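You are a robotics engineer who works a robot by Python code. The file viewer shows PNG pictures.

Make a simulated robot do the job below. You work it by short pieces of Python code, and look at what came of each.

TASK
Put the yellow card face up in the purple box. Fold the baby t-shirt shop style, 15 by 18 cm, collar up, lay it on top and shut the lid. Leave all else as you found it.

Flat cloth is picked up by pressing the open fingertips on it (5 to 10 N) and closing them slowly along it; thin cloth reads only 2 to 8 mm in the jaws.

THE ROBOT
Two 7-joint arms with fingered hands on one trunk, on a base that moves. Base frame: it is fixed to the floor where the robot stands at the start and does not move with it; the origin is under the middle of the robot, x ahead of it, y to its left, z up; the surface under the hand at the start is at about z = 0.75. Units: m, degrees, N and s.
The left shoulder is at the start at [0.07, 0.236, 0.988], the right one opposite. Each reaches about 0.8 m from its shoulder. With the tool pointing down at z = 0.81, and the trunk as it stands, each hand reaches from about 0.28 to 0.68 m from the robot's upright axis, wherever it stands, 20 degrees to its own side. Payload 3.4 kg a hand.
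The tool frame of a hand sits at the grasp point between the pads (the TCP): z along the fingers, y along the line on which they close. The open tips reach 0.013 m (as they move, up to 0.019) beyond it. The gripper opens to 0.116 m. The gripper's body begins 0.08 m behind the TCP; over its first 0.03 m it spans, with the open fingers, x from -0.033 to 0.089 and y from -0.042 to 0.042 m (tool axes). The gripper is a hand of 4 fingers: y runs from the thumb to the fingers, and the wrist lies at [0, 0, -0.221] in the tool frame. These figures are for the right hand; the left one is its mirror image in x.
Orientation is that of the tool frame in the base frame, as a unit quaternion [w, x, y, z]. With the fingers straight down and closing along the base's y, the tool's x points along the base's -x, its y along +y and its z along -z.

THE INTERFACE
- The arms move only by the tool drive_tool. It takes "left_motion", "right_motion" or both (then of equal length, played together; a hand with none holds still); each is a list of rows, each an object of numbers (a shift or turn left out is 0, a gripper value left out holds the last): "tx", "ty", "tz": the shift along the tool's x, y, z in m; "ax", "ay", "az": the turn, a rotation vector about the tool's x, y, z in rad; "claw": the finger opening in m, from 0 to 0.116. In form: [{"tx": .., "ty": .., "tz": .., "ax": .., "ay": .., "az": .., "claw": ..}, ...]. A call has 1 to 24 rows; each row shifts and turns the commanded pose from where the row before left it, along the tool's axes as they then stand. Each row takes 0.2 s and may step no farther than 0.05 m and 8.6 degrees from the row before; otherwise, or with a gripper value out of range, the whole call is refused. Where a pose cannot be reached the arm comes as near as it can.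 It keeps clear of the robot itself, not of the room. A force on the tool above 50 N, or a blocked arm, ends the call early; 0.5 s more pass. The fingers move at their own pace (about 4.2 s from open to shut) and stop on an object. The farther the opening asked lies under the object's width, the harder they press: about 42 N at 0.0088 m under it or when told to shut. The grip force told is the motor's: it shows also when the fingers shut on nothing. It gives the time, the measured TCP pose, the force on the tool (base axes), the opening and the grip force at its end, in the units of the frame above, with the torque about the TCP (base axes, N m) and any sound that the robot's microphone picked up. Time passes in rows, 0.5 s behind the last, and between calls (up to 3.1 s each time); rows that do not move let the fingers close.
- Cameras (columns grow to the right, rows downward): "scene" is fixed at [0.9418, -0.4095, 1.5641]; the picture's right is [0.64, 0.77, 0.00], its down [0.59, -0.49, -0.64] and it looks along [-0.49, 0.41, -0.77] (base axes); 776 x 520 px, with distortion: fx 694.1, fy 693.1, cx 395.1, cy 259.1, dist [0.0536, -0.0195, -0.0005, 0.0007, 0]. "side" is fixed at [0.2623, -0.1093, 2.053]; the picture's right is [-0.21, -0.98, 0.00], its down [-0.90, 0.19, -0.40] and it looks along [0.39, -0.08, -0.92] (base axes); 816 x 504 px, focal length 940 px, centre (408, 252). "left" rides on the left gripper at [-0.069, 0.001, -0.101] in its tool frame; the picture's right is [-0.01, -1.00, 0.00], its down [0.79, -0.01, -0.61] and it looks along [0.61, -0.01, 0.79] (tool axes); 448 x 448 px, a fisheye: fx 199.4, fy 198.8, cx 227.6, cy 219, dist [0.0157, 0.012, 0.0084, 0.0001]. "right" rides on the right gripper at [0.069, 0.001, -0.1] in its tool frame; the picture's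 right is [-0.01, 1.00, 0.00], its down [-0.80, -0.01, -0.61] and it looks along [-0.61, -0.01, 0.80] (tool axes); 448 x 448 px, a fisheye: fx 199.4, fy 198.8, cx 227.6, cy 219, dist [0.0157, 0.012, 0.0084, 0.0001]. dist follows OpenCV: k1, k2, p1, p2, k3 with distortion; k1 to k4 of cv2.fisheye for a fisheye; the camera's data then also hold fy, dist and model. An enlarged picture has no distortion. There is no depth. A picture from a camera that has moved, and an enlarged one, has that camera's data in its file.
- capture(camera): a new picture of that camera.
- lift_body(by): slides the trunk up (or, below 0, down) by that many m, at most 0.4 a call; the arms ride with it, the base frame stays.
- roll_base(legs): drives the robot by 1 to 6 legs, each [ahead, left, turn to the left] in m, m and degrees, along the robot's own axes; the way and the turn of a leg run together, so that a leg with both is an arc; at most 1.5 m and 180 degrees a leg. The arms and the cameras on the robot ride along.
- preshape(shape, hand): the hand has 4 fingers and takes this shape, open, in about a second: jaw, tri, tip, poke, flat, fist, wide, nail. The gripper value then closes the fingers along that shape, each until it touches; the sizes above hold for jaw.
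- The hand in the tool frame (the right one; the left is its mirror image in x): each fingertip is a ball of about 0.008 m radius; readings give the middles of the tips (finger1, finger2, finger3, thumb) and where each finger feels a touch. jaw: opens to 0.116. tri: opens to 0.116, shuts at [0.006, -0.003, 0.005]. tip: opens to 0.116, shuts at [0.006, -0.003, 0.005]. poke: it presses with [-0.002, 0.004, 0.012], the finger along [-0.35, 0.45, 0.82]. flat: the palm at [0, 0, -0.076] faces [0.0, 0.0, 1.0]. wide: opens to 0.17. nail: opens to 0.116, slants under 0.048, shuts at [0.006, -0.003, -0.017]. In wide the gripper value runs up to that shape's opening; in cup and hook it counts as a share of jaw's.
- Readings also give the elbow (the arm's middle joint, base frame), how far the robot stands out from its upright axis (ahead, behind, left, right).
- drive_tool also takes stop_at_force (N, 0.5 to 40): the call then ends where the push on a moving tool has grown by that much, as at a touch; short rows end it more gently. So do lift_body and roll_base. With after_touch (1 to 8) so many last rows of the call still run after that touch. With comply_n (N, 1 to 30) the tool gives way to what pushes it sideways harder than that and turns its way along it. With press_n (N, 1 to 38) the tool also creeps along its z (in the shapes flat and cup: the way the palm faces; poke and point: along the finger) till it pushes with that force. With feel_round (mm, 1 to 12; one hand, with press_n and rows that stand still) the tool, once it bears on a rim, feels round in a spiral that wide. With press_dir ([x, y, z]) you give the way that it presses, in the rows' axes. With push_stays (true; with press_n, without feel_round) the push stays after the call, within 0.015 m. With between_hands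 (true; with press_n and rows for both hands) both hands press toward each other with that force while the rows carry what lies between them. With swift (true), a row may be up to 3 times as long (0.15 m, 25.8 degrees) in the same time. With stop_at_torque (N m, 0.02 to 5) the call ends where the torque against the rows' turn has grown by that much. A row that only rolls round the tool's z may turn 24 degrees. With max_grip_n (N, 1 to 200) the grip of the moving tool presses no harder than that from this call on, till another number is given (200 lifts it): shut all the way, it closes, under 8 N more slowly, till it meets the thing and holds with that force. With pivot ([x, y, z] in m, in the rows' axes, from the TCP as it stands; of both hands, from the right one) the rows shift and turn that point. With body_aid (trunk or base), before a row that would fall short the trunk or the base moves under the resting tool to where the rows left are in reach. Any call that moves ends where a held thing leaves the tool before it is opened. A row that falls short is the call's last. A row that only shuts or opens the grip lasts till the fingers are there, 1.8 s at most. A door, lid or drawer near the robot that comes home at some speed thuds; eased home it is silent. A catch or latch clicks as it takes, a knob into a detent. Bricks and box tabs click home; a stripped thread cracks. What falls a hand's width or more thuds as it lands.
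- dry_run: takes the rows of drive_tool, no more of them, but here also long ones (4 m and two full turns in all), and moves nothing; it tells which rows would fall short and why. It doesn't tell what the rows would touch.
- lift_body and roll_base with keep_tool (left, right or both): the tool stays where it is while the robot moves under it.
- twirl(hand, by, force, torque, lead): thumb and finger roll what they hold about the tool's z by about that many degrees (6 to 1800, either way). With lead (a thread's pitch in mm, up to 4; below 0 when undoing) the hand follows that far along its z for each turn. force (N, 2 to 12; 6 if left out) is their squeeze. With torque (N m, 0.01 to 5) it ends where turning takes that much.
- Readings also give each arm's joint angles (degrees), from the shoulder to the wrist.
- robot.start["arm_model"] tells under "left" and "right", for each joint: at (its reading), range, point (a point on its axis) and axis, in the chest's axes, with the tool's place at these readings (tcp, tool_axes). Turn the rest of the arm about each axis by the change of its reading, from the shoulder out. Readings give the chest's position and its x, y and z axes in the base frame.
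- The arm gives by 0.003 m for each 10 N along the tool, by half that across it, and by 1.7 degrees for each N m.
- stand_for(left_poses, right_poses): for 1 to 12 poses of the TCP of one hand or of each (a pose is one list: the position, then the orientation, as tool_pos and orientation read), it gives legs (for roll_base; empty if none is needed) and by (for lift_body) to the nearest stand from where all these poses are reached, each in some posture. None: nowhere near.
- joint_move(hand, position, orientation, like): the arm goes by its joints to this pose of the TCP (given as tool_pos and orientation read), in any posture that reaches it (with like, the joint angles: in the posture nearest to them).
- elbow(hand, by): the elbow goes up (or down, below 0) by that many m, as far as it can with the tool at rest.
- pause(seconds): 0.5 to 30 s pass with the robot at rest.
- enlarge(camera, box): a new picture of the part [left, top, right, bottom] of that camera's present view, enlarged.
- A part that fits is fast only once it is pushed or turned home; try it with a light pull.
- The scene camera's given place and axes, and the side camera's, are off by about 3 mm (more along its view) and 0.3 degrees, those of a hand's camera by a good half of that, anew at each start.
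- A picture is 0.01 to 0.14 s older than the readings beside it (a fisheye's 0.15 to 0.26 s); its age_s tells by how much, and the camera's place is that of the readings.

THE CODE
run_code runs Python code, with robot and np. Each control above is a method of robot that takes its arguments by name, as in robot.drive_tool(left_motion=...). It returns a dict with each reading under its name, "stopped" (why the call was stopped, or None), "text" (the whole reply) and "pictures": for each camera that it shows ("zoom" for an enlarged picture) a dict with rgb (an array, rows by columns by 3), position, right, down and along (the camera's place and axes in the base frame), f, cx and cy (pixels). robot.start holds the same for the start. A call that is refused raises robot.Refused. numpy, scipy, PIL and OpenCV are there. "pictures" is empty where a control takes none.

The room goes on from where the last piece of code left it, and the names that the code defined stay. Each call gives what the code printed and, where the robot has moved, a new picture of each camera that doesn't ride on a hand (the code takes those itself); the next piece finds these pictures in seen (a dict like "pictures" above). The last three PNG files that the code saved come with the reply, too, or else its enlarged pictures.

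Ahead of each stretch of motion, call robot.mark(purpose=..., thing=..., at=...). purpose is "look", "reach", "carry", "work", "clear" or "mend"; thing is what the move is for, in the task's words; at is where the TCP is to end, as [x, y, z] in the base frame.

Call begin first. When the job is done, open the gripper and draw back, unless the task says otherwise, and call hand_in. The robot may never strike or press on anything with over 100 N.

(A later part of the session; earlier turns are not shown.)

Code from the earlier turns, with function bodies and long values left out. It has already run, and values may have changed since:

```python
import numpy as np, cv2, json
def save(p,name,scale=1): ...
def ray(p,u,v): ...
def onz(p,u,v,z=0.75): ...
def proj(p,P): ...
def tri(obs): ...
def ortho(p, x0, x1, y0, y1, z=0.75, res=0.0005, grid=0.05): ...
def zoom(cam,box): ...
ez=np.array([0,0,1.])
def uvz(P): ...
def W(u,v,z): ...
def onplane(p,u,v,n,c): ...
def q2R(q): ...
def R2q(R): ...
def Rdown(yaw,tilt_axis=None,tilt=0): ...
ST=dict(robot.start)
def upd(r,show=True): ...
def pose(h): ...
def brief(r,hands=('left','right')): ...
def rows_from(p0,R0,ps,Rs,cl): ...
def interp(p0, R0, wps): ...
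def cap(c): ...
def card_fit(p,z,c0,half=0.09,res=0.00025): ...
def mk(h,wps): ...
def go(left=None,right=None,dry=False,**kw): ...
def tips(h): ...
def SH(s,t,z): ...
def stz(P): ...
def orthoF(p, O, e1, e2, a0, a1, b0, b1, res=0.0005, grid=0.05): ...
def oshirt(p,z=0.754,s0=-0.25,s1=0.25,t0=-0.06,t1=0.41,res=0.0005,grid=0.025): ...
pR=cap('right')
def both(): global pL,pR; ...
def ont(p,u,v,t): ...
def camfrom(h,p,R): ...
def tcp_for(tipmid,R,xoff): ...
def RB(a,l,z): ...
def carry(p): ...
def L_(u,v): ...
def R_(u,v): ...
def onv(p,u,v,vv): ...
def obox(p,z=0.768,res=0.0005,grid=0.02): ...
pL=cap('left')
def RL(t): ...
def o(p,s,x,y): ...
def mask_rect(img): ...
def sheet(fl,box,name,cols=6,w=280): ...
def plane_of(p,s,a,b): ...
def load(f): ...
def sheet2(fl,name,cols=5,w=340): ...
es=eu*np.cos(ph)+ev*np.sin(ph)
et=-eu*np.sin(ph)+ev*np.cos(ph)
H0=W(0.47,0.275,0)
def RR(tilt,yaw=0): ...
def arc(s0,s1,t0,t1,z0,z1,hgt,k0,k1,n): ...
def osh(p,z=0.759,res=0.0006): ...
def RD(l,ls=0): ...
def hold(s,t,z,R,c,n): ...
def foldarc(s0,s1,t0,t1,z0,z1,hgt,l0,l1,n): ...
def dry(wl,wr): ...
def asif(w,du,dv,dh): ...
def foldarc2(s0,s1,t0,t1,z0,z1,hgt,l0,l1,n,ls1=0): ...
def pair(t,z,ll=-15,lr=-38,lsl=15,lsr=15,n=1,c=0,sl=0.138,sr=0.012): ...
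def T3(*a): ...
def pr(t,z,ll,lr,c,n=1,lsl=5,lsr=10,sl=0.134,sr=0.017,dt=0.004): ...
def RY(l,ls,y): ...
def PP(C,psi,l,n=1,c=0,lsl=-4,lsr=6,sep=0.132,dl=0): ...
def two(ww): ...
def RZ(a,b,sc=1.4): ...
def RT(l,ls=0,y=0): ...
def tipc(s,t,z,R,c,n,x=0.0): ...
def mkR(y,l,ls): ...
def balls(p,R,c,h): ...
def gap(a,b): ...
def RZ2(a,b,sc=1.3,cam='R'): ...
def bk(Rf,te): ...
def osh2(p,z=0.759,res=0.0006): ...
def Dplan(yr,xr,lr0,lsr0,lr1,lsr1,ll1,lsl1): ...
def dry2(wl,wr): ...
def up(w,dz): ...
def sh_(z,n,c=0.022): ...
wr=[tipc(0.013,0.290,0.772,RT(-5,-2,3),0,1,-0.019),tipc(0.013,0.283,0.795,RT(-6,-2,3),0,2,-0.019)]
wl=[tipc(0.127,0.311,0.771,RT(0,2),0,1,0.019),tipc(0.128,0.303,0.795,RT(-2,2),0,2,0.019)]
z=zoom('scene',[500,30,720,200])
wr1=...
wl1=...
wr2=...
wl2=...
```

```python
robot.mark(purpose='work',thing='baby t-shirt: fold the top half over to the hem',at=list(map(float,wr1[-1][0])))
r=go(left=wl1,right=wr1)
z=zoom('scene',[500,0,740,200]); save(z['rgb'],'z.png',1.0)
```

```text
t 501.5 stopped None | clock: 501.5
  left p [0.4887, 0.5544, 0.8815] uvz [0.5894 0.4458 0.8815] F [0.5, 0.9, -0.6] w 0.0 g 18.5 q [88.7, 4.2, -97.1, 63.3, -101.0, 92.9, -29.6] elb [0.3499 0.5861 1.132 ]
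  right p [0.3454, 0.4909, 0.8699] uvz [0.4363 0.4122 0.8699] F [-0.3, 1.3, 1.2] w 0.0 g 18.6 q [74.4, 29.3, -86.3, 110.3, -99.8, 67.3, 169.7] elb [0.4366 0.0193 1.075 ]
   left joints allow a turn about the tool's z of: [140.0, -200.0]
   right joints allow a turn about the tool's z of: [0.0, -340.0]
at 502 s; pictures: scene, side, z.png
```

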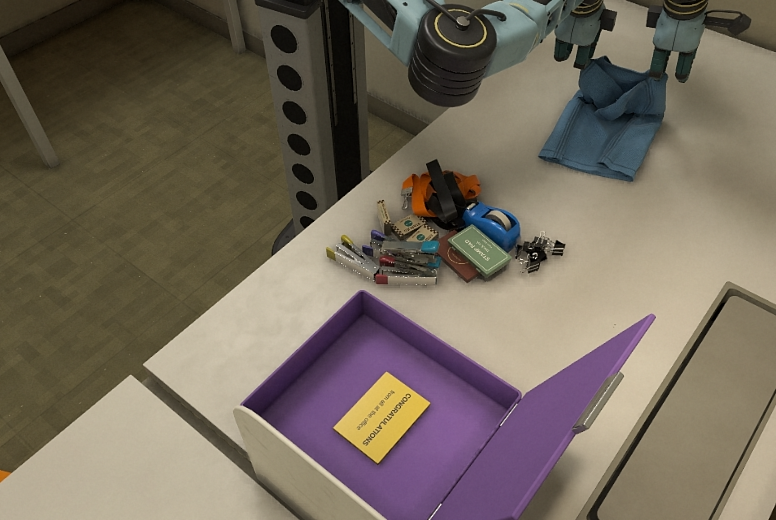

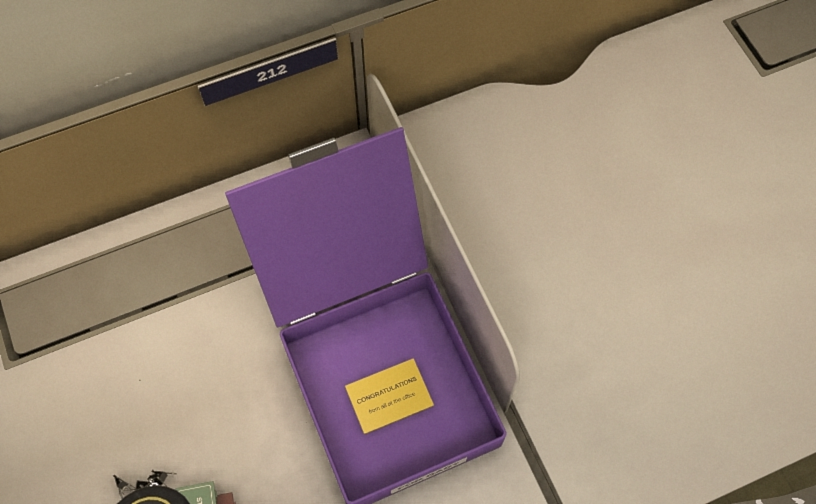

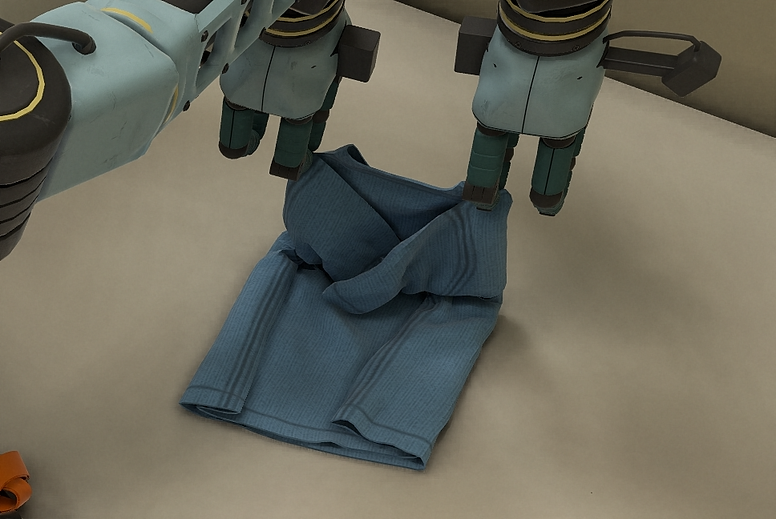

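```python
wr3=[tipc(0.014,0.012,0.785,RT(-45,0,0),0,1,-0.019)]; wl3=[tipc(0.138,-0.003,0.785,RT(-40,8),0,1,0.019)]
def first(w): return [(w[0][0],w[0][1],w[0][2],6)]+w[1:]
for du,dv,dh in [(0,-0.08,-20),(0,-0.12,-15),(0.02,-0.15,-10),(0,-0.05,-25)]:
    a=asif([wl1[-1]]+wl2+wl3,du,dv,dh); b=asif([wr1[-1]]+wr2+wr3,du,dv,dh)
    print(du,dv,dh,dry2(first(a),first(b)))
print(ST['stands out'])
```

```text
13 13 0 -0.08 -20 every row is in reach
13 13 0 -0.12 -15 every row is in reach
13 13 0.02 -0.15 -10 every row is in reach
13 13 0 -0.05 -25 every row is in reach
[0.63, 0.26, 0.3, 0.4]
at 504 s; pictures: scene, side
```

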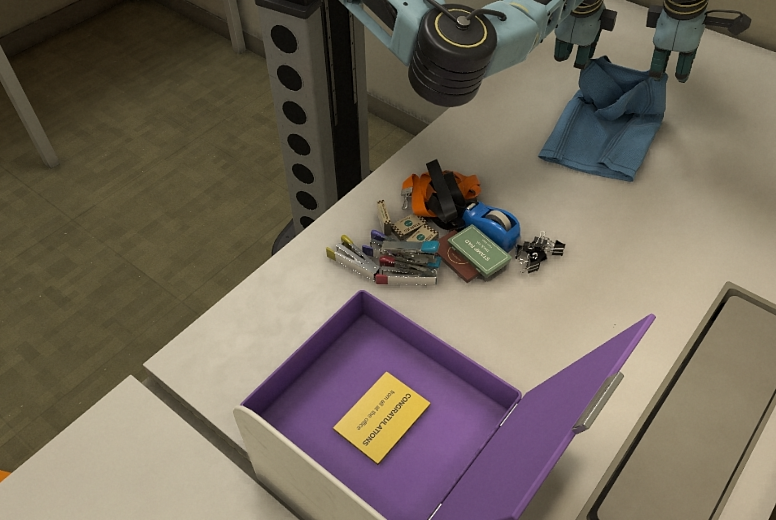

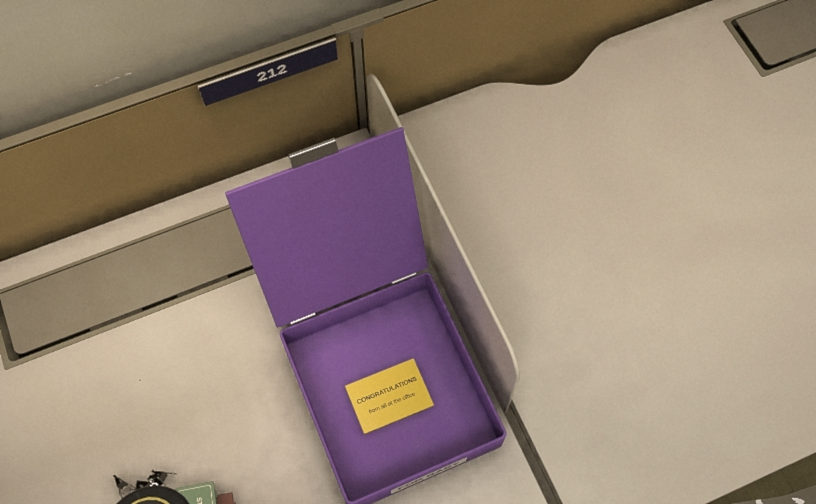

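```python
robot.mark(purpose='work',thing='baby t-shirt: fold the top half over to the hem',at=list(map(float,wr2[-1][0])))
r=brief(robot.roll_base(legs=[[-0.008,-0.12,-15]],keep_tool='both'))
print(ST['robot x, y, heading'],uvz([*ST['robot x, y, heading'][:2],0]))
CMD={}
print(dry2(wl2+wl3,wr2+wr3))
z=zoom('scene',[500,0,740,200]); save(z['rgb'],'z.png',1.0)
```

```text
t 507.3 stopped None | clock: 507.3
  left p [0.4856, 0.5591, 0.8813] uvz [0.5873 0.4511 0.8813] F [0.6, 0.5, -0.9] w 0.0 g 17.9 q [90.6, 50.3, -98.6, 94.1, -103.1, 91.8, -29.3] elb [0.3481 0.5874 1.139 ]
  right p [0.3435, 0.494, 0.8695] uvz [0.4351 0.4156 0.8695] F [0.3, 0.6, 1.8] w 0.0 g 17.7 q [74.9, -18.1, -86.8, 64.1, -96.3, 68.8, 154.6] elb [0.367  0.0335 1.077 ]
[0.0234, 0.1765, 8.8] [0.0581 0.1683 0.    ]
7 7 every row is in reach
at 507 s; pictures: scene, side, z.png
```

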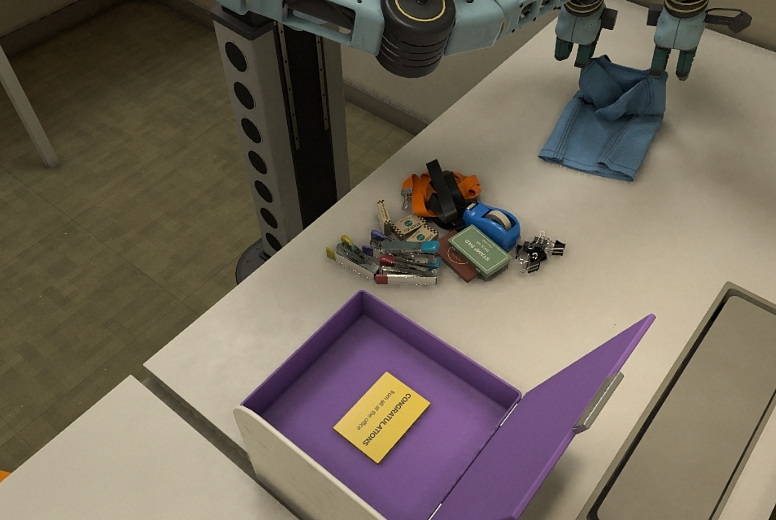

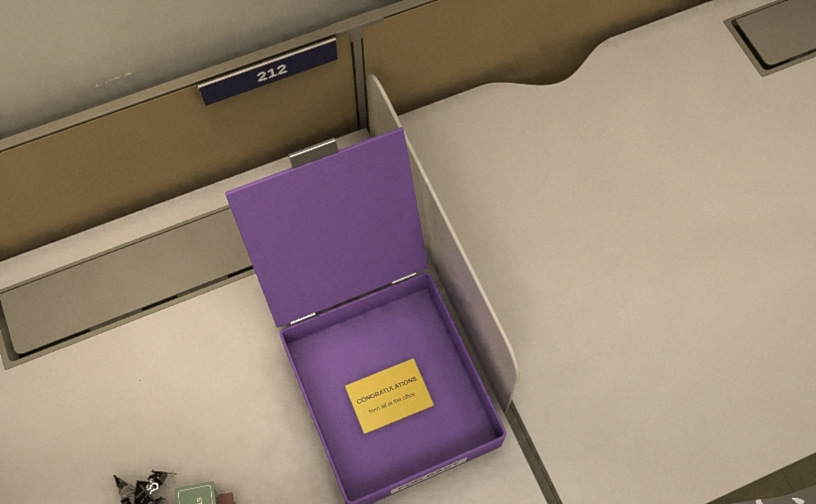

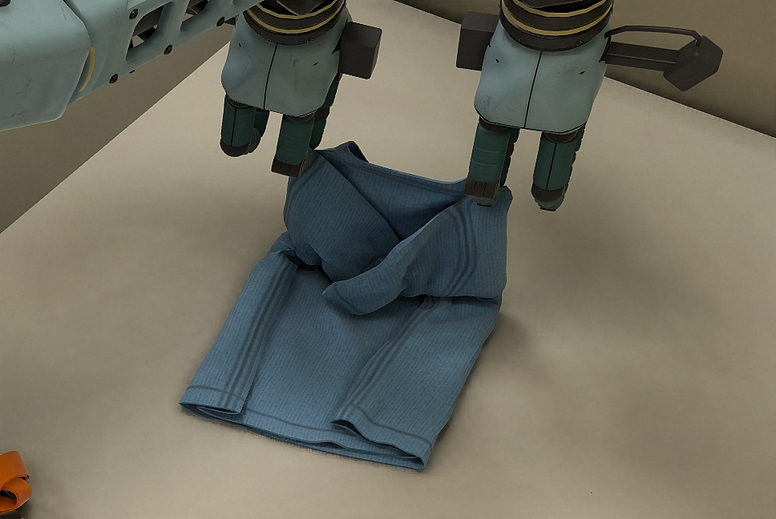

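```python
r=go(left=wl2,right=wr2)
z=zoom('scene',[500,30,740,230]); save(z['rgb'],'z.png',1.0)
```

```text
t 512.1 stopped None | clock: 512.1
  left p [0.5447, 0.4352, 0.8014] uvz [0.6205 0.3179 0.8014] F [1.3, 0.8, 0.2] w 0.0 g 18.0 q [79.1, 2.3, -107.2, 46.6, -109.8, 99.3, -24.9] elb [0.409 0.375 1.081]
  right p [0.3907, 0.3852, 0.7988] uvz [0.4597 0.2996 0.7988] F [-0.6, 1.9, 2.2] w 0.0 g 17.9 q [58.7, 13.8, -84.0, 85.2, -92.4, 52.2, 135.5] elb [ 0.3511 -0.1153  1.002 ]
   left joints allow a turn about the tool's z of: [140.0, -200.0]
   right joints allow a turn about the tool's z of: [40.0, -300.0]
at 512 s; pictures: scene, side, z.png
```

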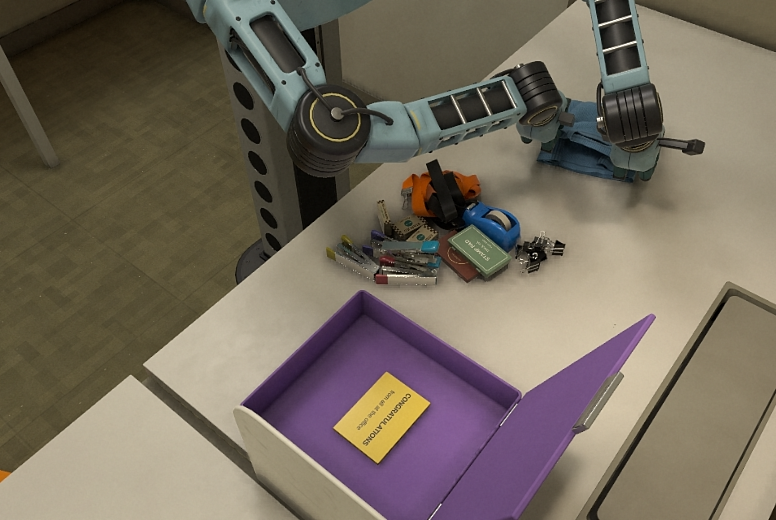

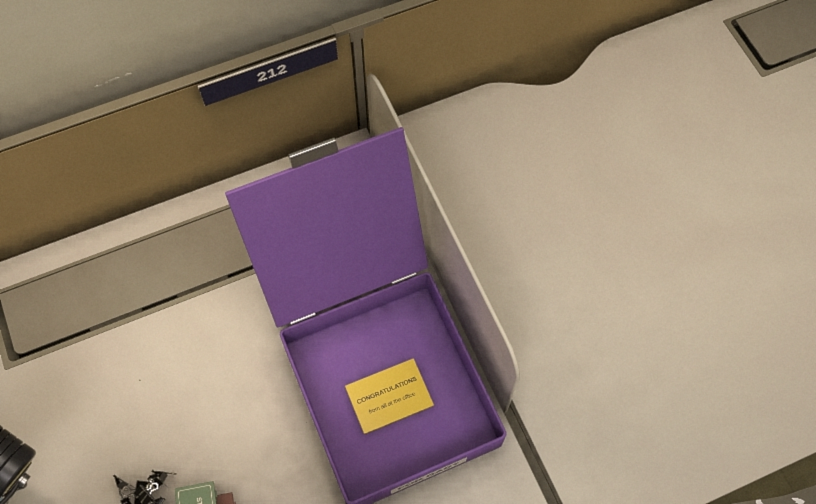

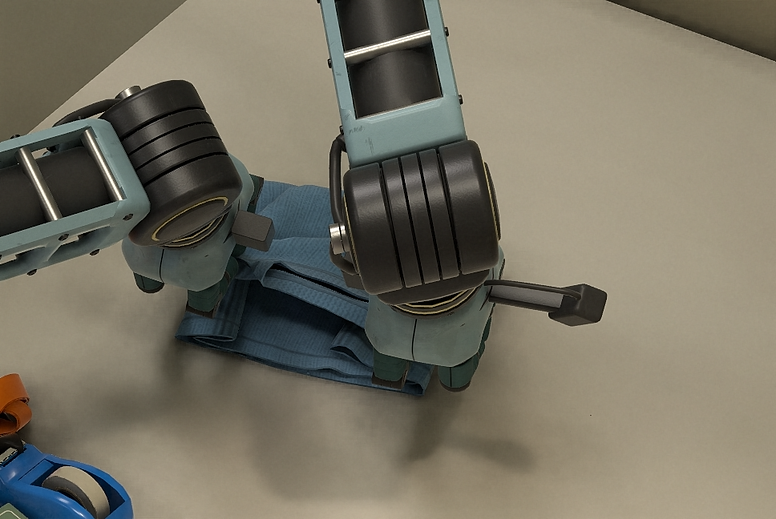

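```python
both()
save(np.hstack([osh(pL,0.765),osh(pR,0.765),osh(z,0.765)]),'o.png',1.0)
for h in ('left','right'):
    print(h,[stz(W(*t)) for t in tips(h)])
```

```text
left [array([0.1745, 0.0183, 0.8026]), array([0.1376, 0.0175, 0.796 ]), array([0.1384, 0.0046, 0.7897]), array([0.1755, 0.0101, 0.7976])]
right [array([-0.0233,  0.0346,  0.7986]), array([0.0136, 0.0357, 0.8017]), array([0.0135, 0.0226, 0.7915]), array([-0.0244,  0.0261,  0.7922])]
at 513 s; pictures: lr.png
```

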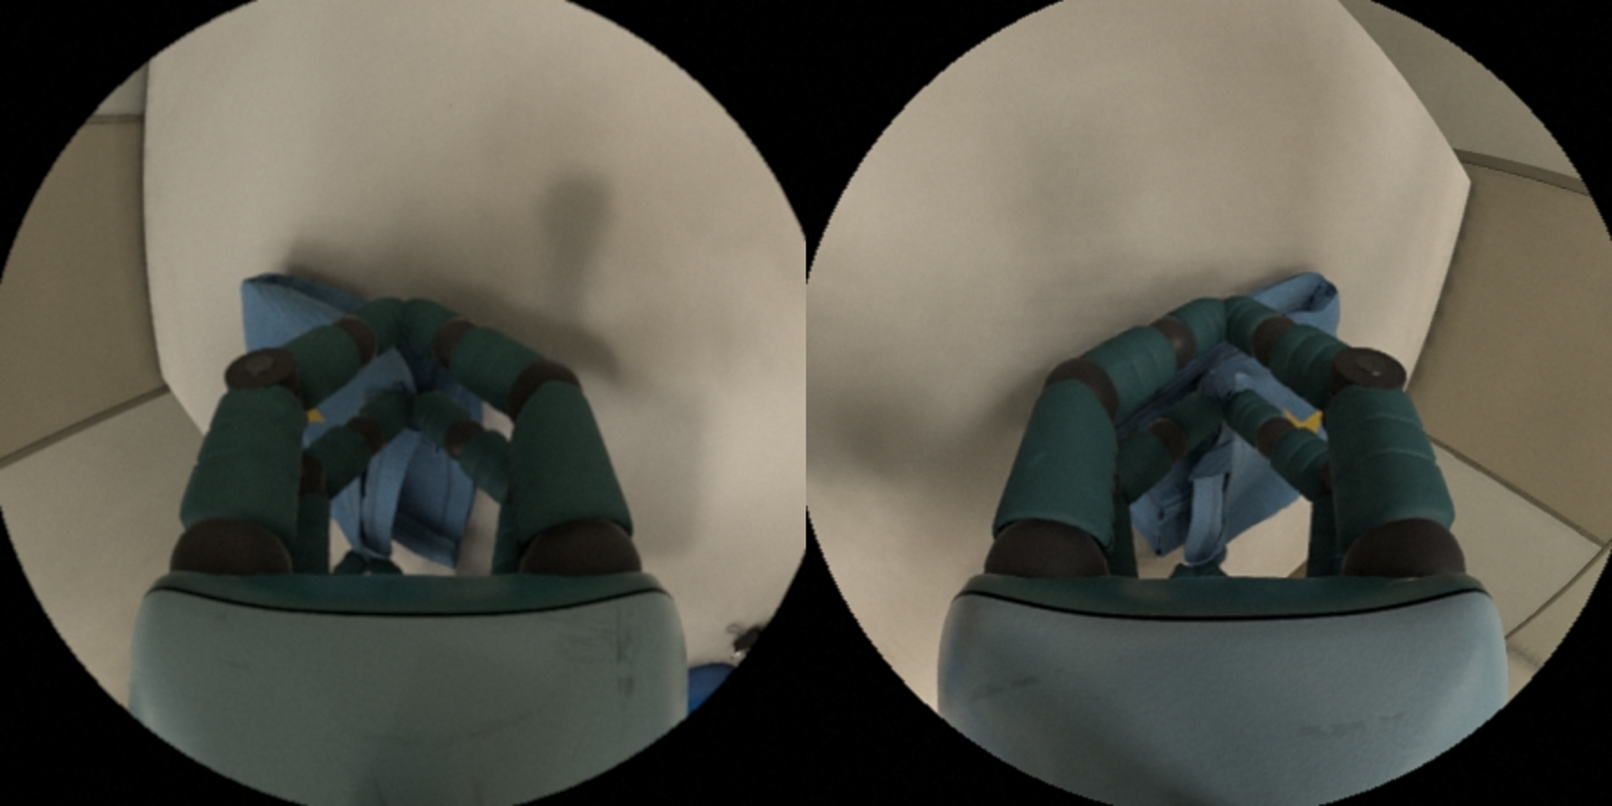

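```python
from PIL import Image
a=np.hstack([np.asarray(osh(pL,0.765)),np.asarray(osh(pR,0.765)),np.asarray(osh(z,0.765))]) if osh(pL,0.765) is not None else None
print(None if a is None else a.shape)
for zz in (0.757,0.765,0.772):
    print(zz,'L fold corner',stz(onz(pL,243/1.8,281/1.8,zz)),stz(onz(pL,268/1.8,274/1.8,zz)),'R',stz(onz(pR,(1338-806)/1.8,290/1.8,zz)),stz(onz(pR,(1312-806)/1.8,272/1.8,zz)),'scene',stz(onz(z,268,181,zz)),stz(onz(z,325,187,zz)))
print('hem',stz(onz(z,177,337,0.755)),stz(onz(z,421,394,0.755)))
```

```text
(459, 2253, 3)
0.757 L fold corner [0.1485 0.2043 0.757 ] [0.1594 0.1662 0.757 ] R [0.0142 0.1821 0.757 ] [-0.0064  0.1446  0.757 ] scene [0.0043 0.1713 0.757 ] [0.0427 0.1829 0.757 ]
0.765 L fold corner [0.1524 0.1891 0.765 ] [0.1627 0.1533 0.765 ] R [0.0082 0.167  0.765 ] [-0.011  0.132  0.765] scene [0.006  0.1605 0.765 ] [0.0441 0.1719 0.765 ]
0.772 L fold corner [0.1558 0.1758 0.772 ] [0.1655 0.142  0.772 ] R [0.003  0.1537 0.772 ] [-0.015  0.121  0.772] scene [0.0076 0.151  0.772 ] [0.0453 0.1624 0.772 ]
hem [ 0.0002 -0.0127  0.755 ] [0.1578 0.0059 0.755 ]
at 513 s; pictures: none, as the robot has not moved
```

```python
wr3=[tipc(0.014,0.014,0.785,RT(-45,0,0),0,2,-0.019)]; wl3=[tipc(0.138,-0.002,0.785,RT(-41,8),0,2,0.019)]
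print(dry2(wl3,wr3),gap(wl3[0],wr3[0]))
robot.mark(purpose='work',thing='baby t-shirt: lay the shoulders on the hem',at=list(map(float,wr3[-1][0])))
r=go(left=wl3,right=wr3)
z=zoom('scene',[500,30,740,230]); save(z['rgb'],'z.png',1.0)
```

```text
2 2 every row is in reach 0.026
t 516.7 stopped None | clock: 516.7
  left p [0.5527, 0.4194, 0.7906] uvz [0.6252 0.3008 0.7906] F [1.4, 1.0, -0.1] w 0.0 g 17.9 q [73.3, -14.4, -109.9, 17.7, -111.6, 97.8, -35.4] elb [0.3813 0.299  1.058 ]
  right p [0.3968, 0.3702, 0.7882] uvz [0.4626 0.2837 0.7882] F [-0.9, 1.9, 3.1] w 0.0 g 18.4 q [55.5, 17.0, -82.3, 84.9, -89.0, 50.7, 128.8] elb [ 0.3408 -0.1306  0.992 ]
   left joints allow a turn about the tool's z of: [140.0, -210.0]
   right joints allow a turn about the tool's z of: [40.0, -300.0]
at 517 s; pictures: scene, side, z.png
```

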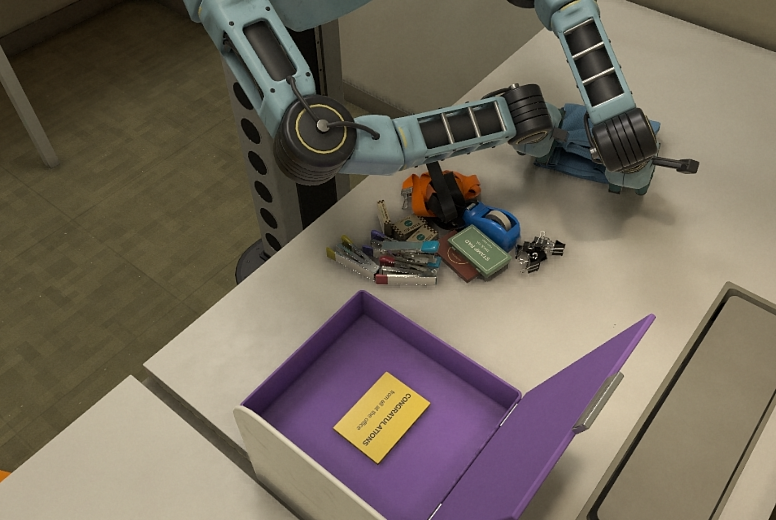

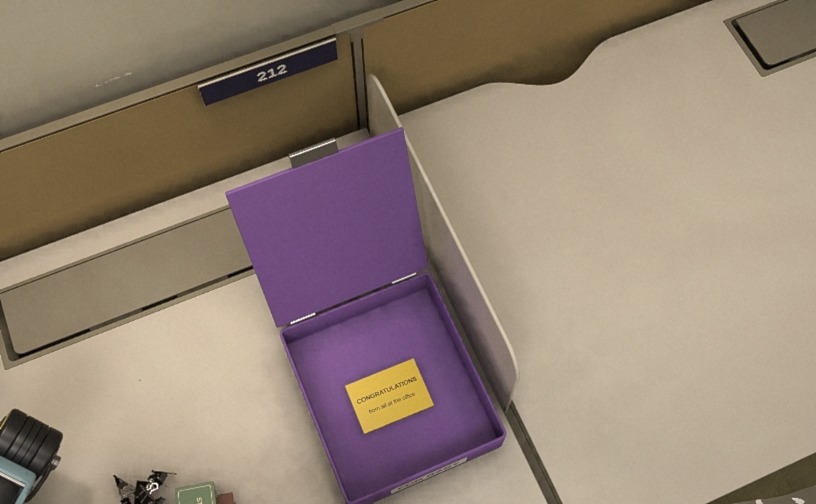

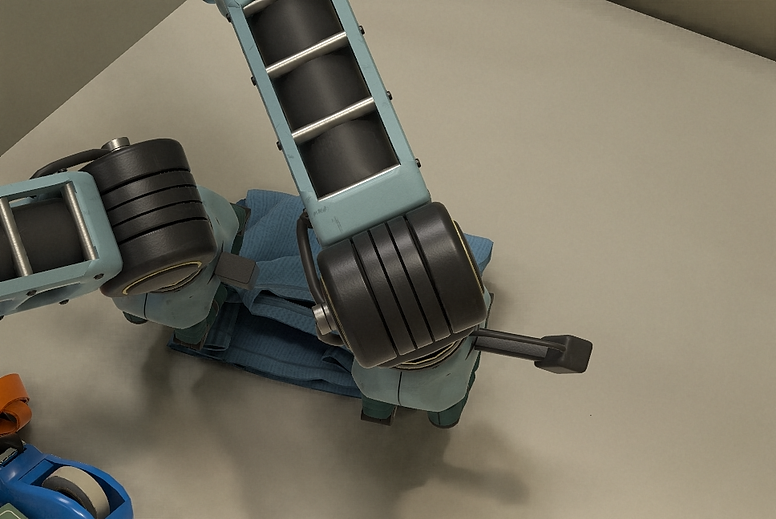

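```python
both()
for h in ('left','right'):
    print(h,[stz(W(*t)) for t in tips(h)])
zl=zoom('left',[110,120,310,330]); zr=zoom('right',[130,120,330,330])
save(np.hstack([zl['rgb'],zr['rgb']]),'zz.png',1.5)
```

```text
left [array([0.1754, 0.0007, 0.7923]), array([ 0.1386, -0.0001,  0.7858]), array([ 0.1395, -0.0125,  0.7786]), array([ 0.1765, -0.0071,  0.7867])]
right [array([-0.0237,  0.0184,  0.7885]), array([0.0132, 0.0193, 0.7916]), array([0.0131, 0.0069, 0.7807]), array([-0.0248,  0.0103,  0.7817])]
at 518 s; pictures: lr.png, zz.png
```

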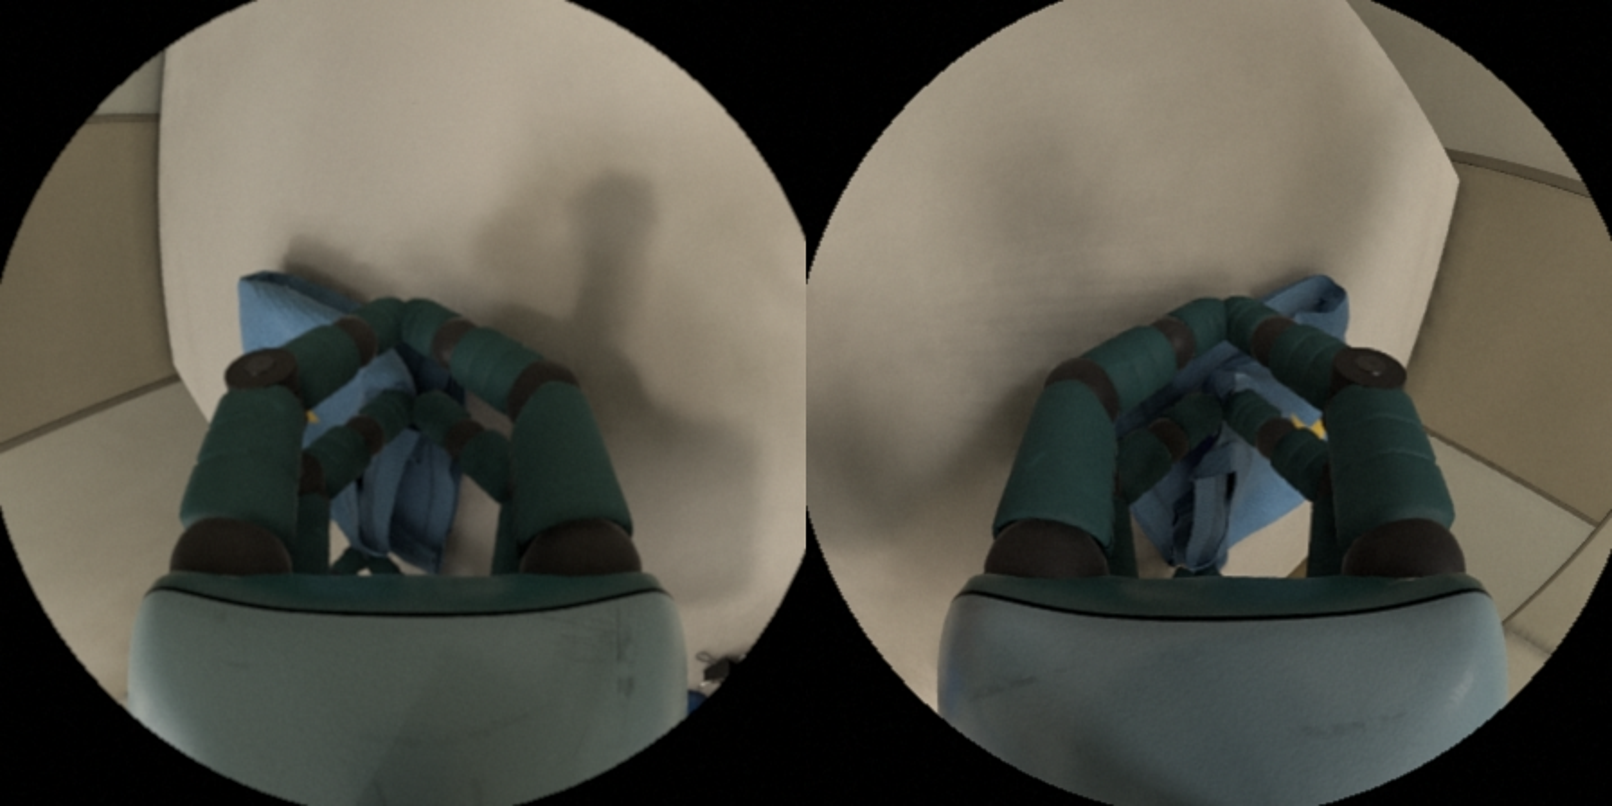

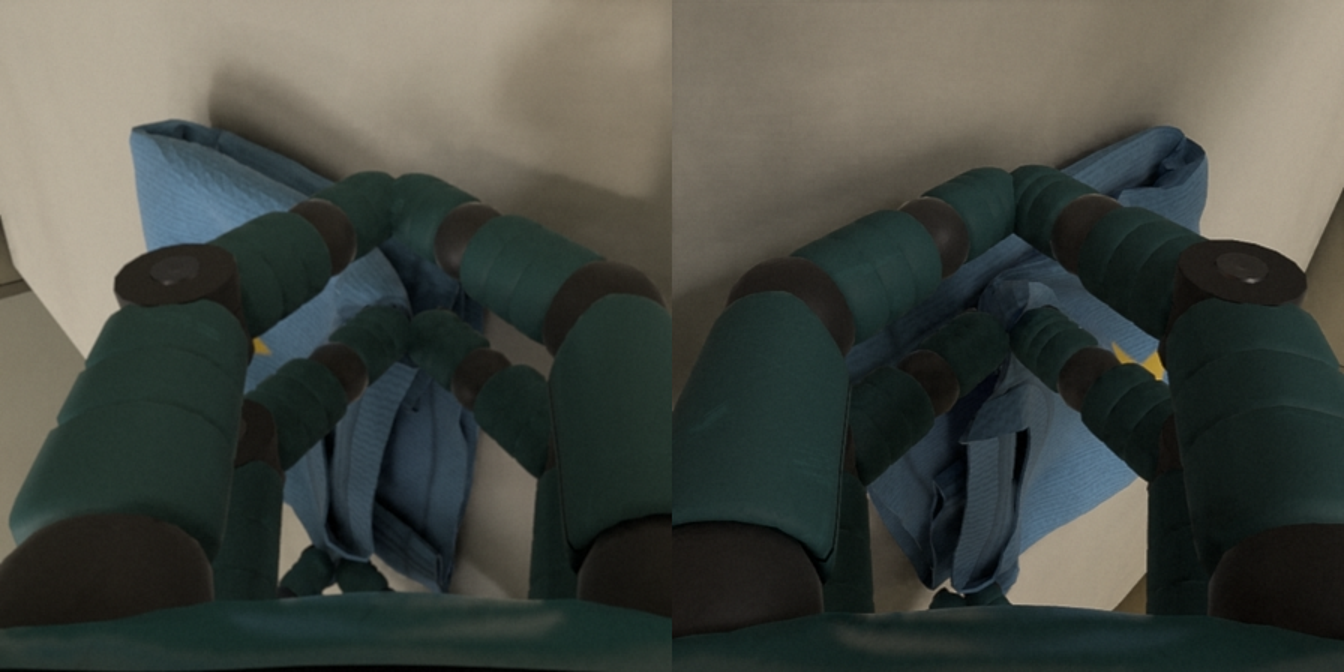

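```python
X,e=tri([(z,493,240),(pL,239/1.8,277/1.8)]); print('far corner',stz(X),e)
X,e=tri([(z,250,190),(pR,(1347-806)/1.8,291/1.8)]); print('near corner',stz(X),e)
for zz in (0.765,0.772,0.78):
    print(zz,stz(onz(z,493,240,zz)),stz(onz(z,250,190,zz)),stz(onz(pL,239/1.8,277/1.8,zz)),stz(onz(pR,(1347-806)/1.8,291/1.8,zz)))
# collar point near
for zz in (0.78,0.79,0.80): print('collar',stz(onz(z,255,291,zz)),stz(onz(zr,(962-672)/1.5,440/1.5,zz)))
```

```text
far corner [0.1639 0.1378 0.7858] [0.0004, 0.0004]
near corner [-0.0005  0.1322  0.7761] [0.0013, 0.0013]
0.765 [0.1637 0.1667 0.765 ] [-0.0022  0.1449  0.765 ] [0.1519 0.1858 0.765 ] [0.0096 0.161  0.765 ]
0.772 [0.1639 0.1572 0.772 ] [-0.0006  0.1356  0.772 ] [0.1558 0.1695 0.772 ] [0.0034 0.1447 0.772 ]
0.78 [0.1641 0.1463 0.78  ] [0.0013 0.1249 0.78  ] [0.1604 0.1508 0.78  ] [-0.0036  0.126   0.78  ]
collar [0.0368 0.0244 0.78  ] [0.0514 0.0024 0.78  ]
collar [0.0387 0.0123 0.79  ] [ 0.0357 -0.0054  0.79  ]
collar [0.0405 0.0003 0.8   ] [ 0.0201 -0.0133  0.8   ]
at 518 s; pictures: none, as the robot has not moved
```

```python
wr4=[tipc(0.014,0.012,0.787,RT(-45,0,0),0.016,1,-0.019),tipc(0.014,0.008,0.791,RT(-45,0,0),0.036,2,-0.019),tipc(0.014,0.008,0.791,RT(-45,0,0),0.036,3,-0.019)]
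wl4=[tipc(0.138,-0.003,0.787,RT(-41,8),0.016,1,0.019),tipc(0.138,-0.006,0.791,RT(-41,8),0.036,2,0.019),tipc(0.138,-0.006,0.791,RT(-41,8),0.036,3,0.019)]
print(dry2(wl4,wr4))
robot.mark(purpose='clear',thing='baby t-shirt',at=list(map(float,wr4[-1][0])))
r=go(left=wl4,right=wr4)
z=zoom('scene',[500,30,740,230]); save(z['rgb'],'z.png',1.0)
```

```text
6 6 every row is in reach
t 522.9 stopped None | clock: 522.9
  left p [0.5546, 0.4153, 0.797] uvz [0.6263 0.2964 0.797 ] F [0.6, 1.2, -0.3] w 0.036 g 0.0 q [73.3, -16.4, -109.9, 14.5, -111.6, 97.9, -37.0] elb [0.3775 0.2906 1.059 ]
  right p [0.3995, 0.3645, 0.7952] uvz [0.4641 0.2775 0.7952] F [-0.2, 1.8, 2.4] w 0.0367 g 0.2 q [56.1, 18.2, -81.8, 86.3, -88.6, 51.4, 129.1] elb [ 0.3406 -0.1366  0.995 ]
   left joints allow a turn about the tool's z of: [130.0, -210.0]
   right joints allow a turn about the tool's z of: [40.0, -300.0]
at 523 s; pictures: scene, side, z.png
```

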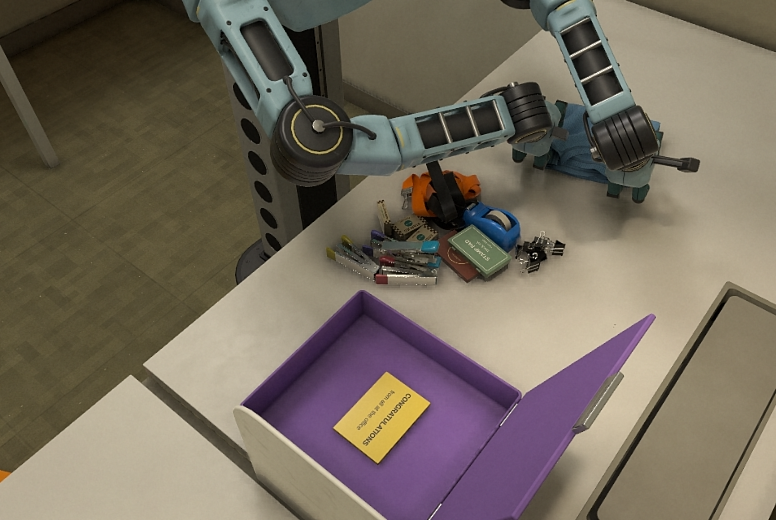

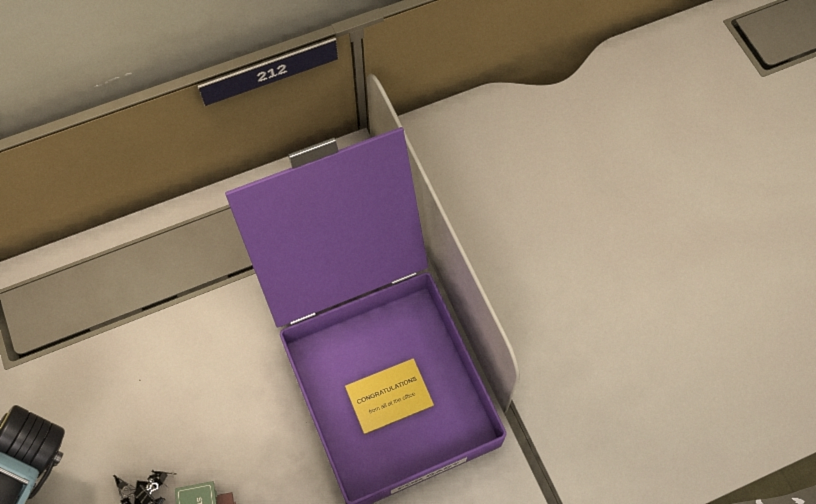

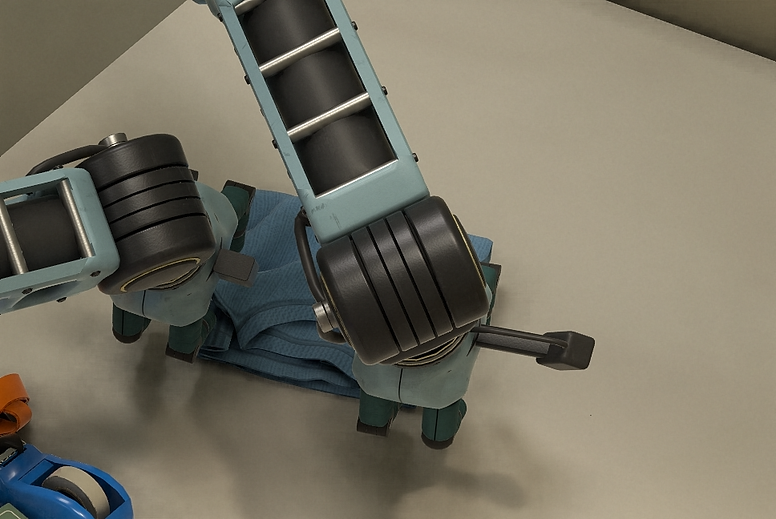

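```python
zl=zoom('left',[110,120,310,330]); zr=zoom('right',[130,120,330,330])
save(np.hstack([zl['rgb'],zr['rgb']]),'zz.png',1.5)
```

```text
at 523 s; pictures: zz.png
```

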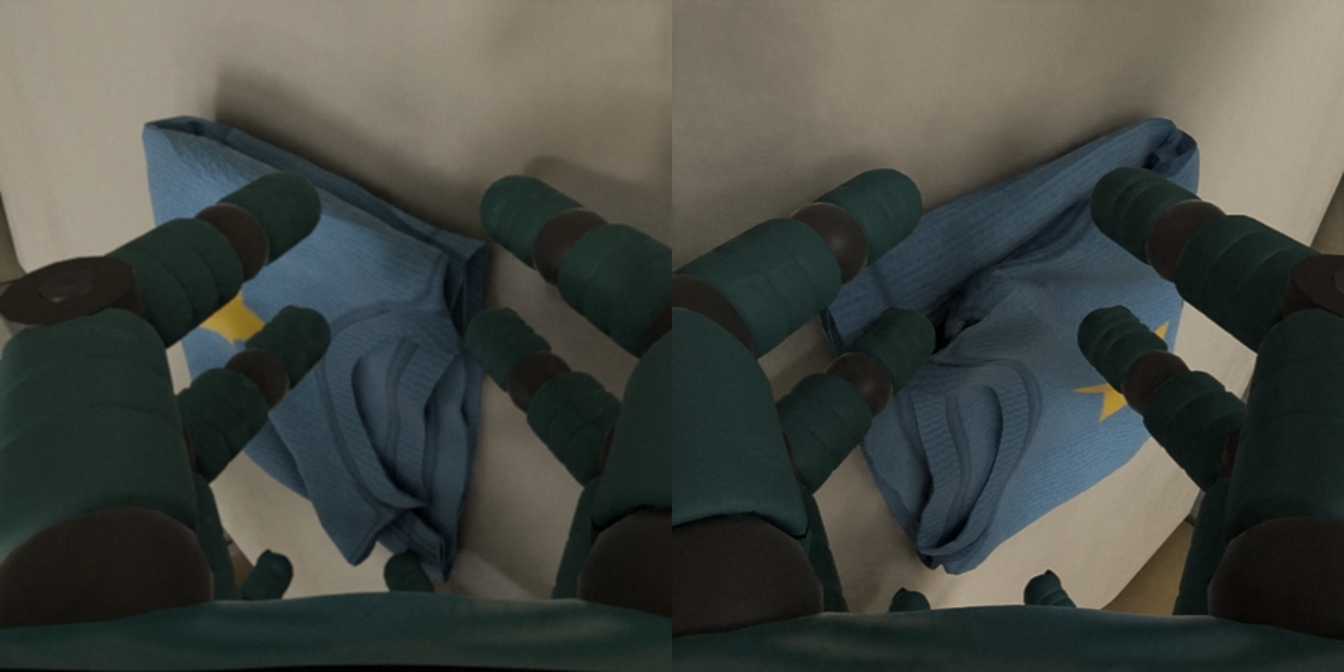

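```python
def RQ(l,ls,y):
    # closing direction yawed y from RT (y=90 is RD); lean l toward +t, ls toward robot
    return RT(l,ls,y)
print(np.round(RT(10,5,90)-RD(10,5),3).max())
wr5=[tipc(0.010,0.004,0.825,RT(-40,2,0),0.036,2,-0.019),tipc(-0.015,0.01,0.86,RT(-22,6,45),0.04,6,0),tipc(-0.01,0.035,0.86,RT(0,8,90),0.045,6,0)]
wl5=[tipc(0.142,-0.006,0.825,RT(-35,6,0),0.036,2,0.019),tipc(0.178,0.01,0.86,RT(-18,0,45),0.04,6,0),tipc(0.172,0.035,0.86,RT(0,-5,90),0.045,6,0)]
print(dry2(wl5,wr5))
def gaps(wl,wr):
    p0,R0=CMD.get('left') or pose('left'); a=interp(p0,R0,wl)
    p0,R0=CMD.get('right') or pose('right'); b=interp(p0,R0,wr)
    return [gap((a[0][i],a[1][i],a[2][i] or 0),(b[0][i],b[1][i],b[2][i] or 0)) for i in range(len(a[0]))]
print(gaps(wl5,wr5))
```

```text
0.0
14 14 every row is in reach
[0.032, 0.04, 0.049, 0.06, 0.074, 0.089, 0.089, 0.082, 0.069, 0.06, 0.054, 0.054, 0.058, 0.058]
at 523 s; pictures: scene, side
```

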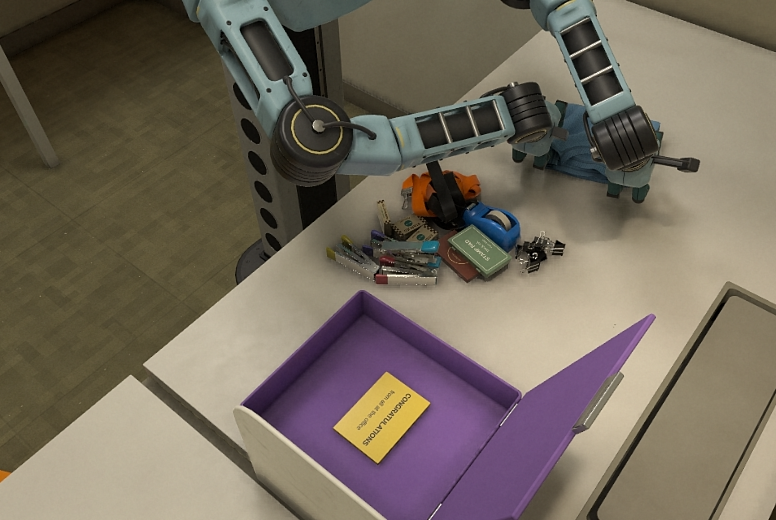

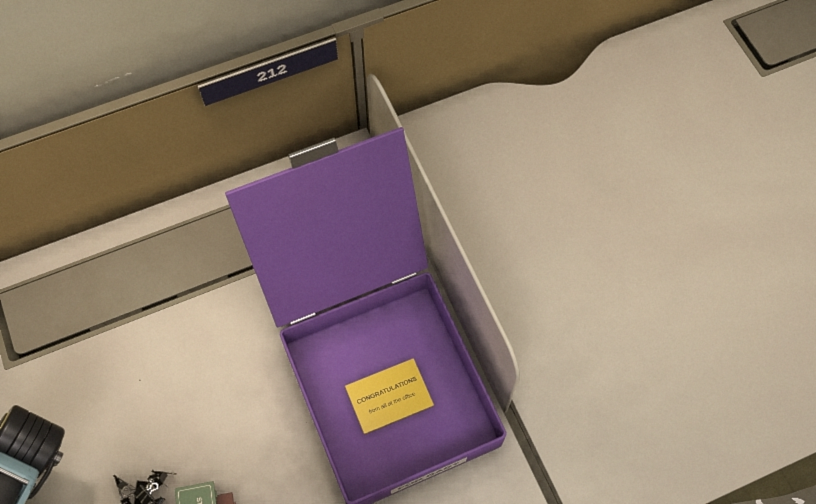

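```python
robot.mark(purpose='reach',thing='folded baby t-shirt',at=list(map(float,wr5[-1][0])))
r=go(left=wl5,right=wr5)
z=zoom('scene',[500,50,720,220]); save(z['rgb'],'z.png',1.0)
```

```text
t 526.2 stopped None | clock: 526.2
  left p [0.5506, 0.4639, 0.8646] uvz [0.632  0.3448 0.8646] F [-0.5, 0.3, -0.8] w 0.045 g 0.2 q [80.5, 31.7, -84.1, 67.2, -93.9, 91.0, 50.1] elb [0.392  0.5121 1.104 ]
  right p [0.3821, 0.391, 0.8653] uvz [0.4524 0.307  0.8653] F [0.1, 0.2, 0.4] w 0.0454 g 0.1 q [86.3, -10.6, -96.6, 80.8, -100.7, 81.9, 78.0] elb [ 0.3856 -0.0009  1.121 ]
   left joints allow a turn about the tool's z of: [220.0, -120.0]
   right joints allow a turn about the tool's z of: [110.0, -250.0]
at 526 s; pictures: scene, side, z.png
```

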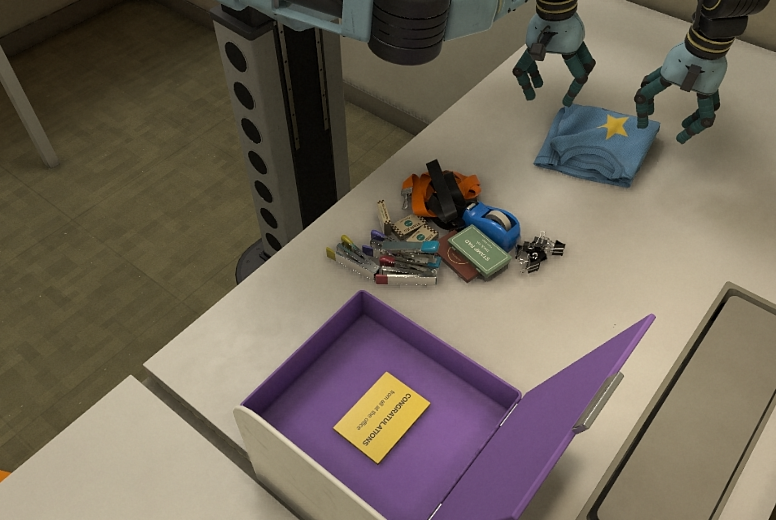

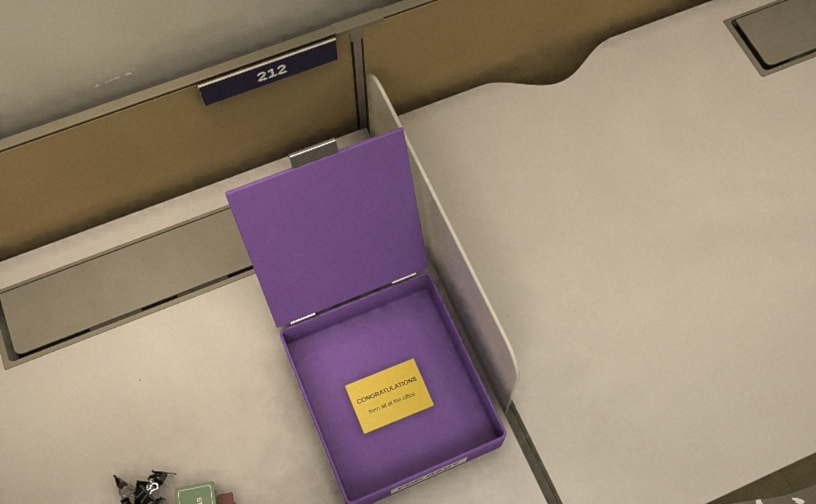

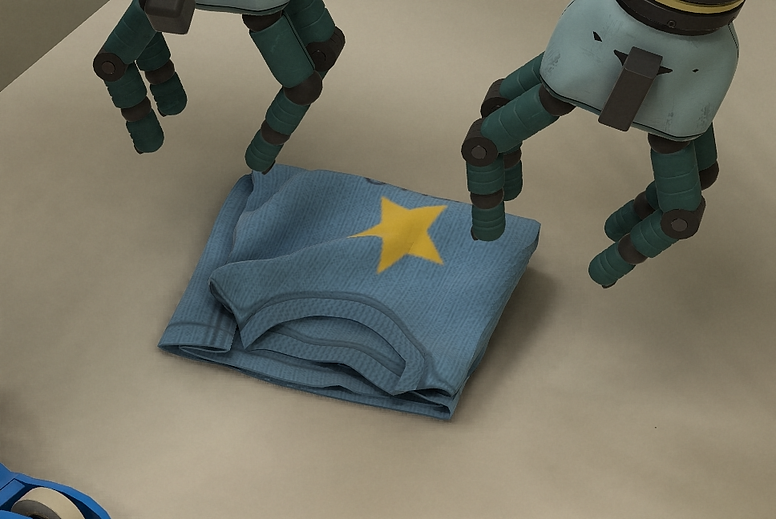

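```python
both()
def osh3(p,z=0.765,res=0.0005): return orthoF(p,H0+ez*z,es,et,-0.05,0.21,-0.06,0.20,res,0.025)
save(np.hstack([osh3(pL),osh3(pR),osh3(z)]),'o.png',1.0)
```

```text
at 526 s; pictures: lr.png, o.png
```

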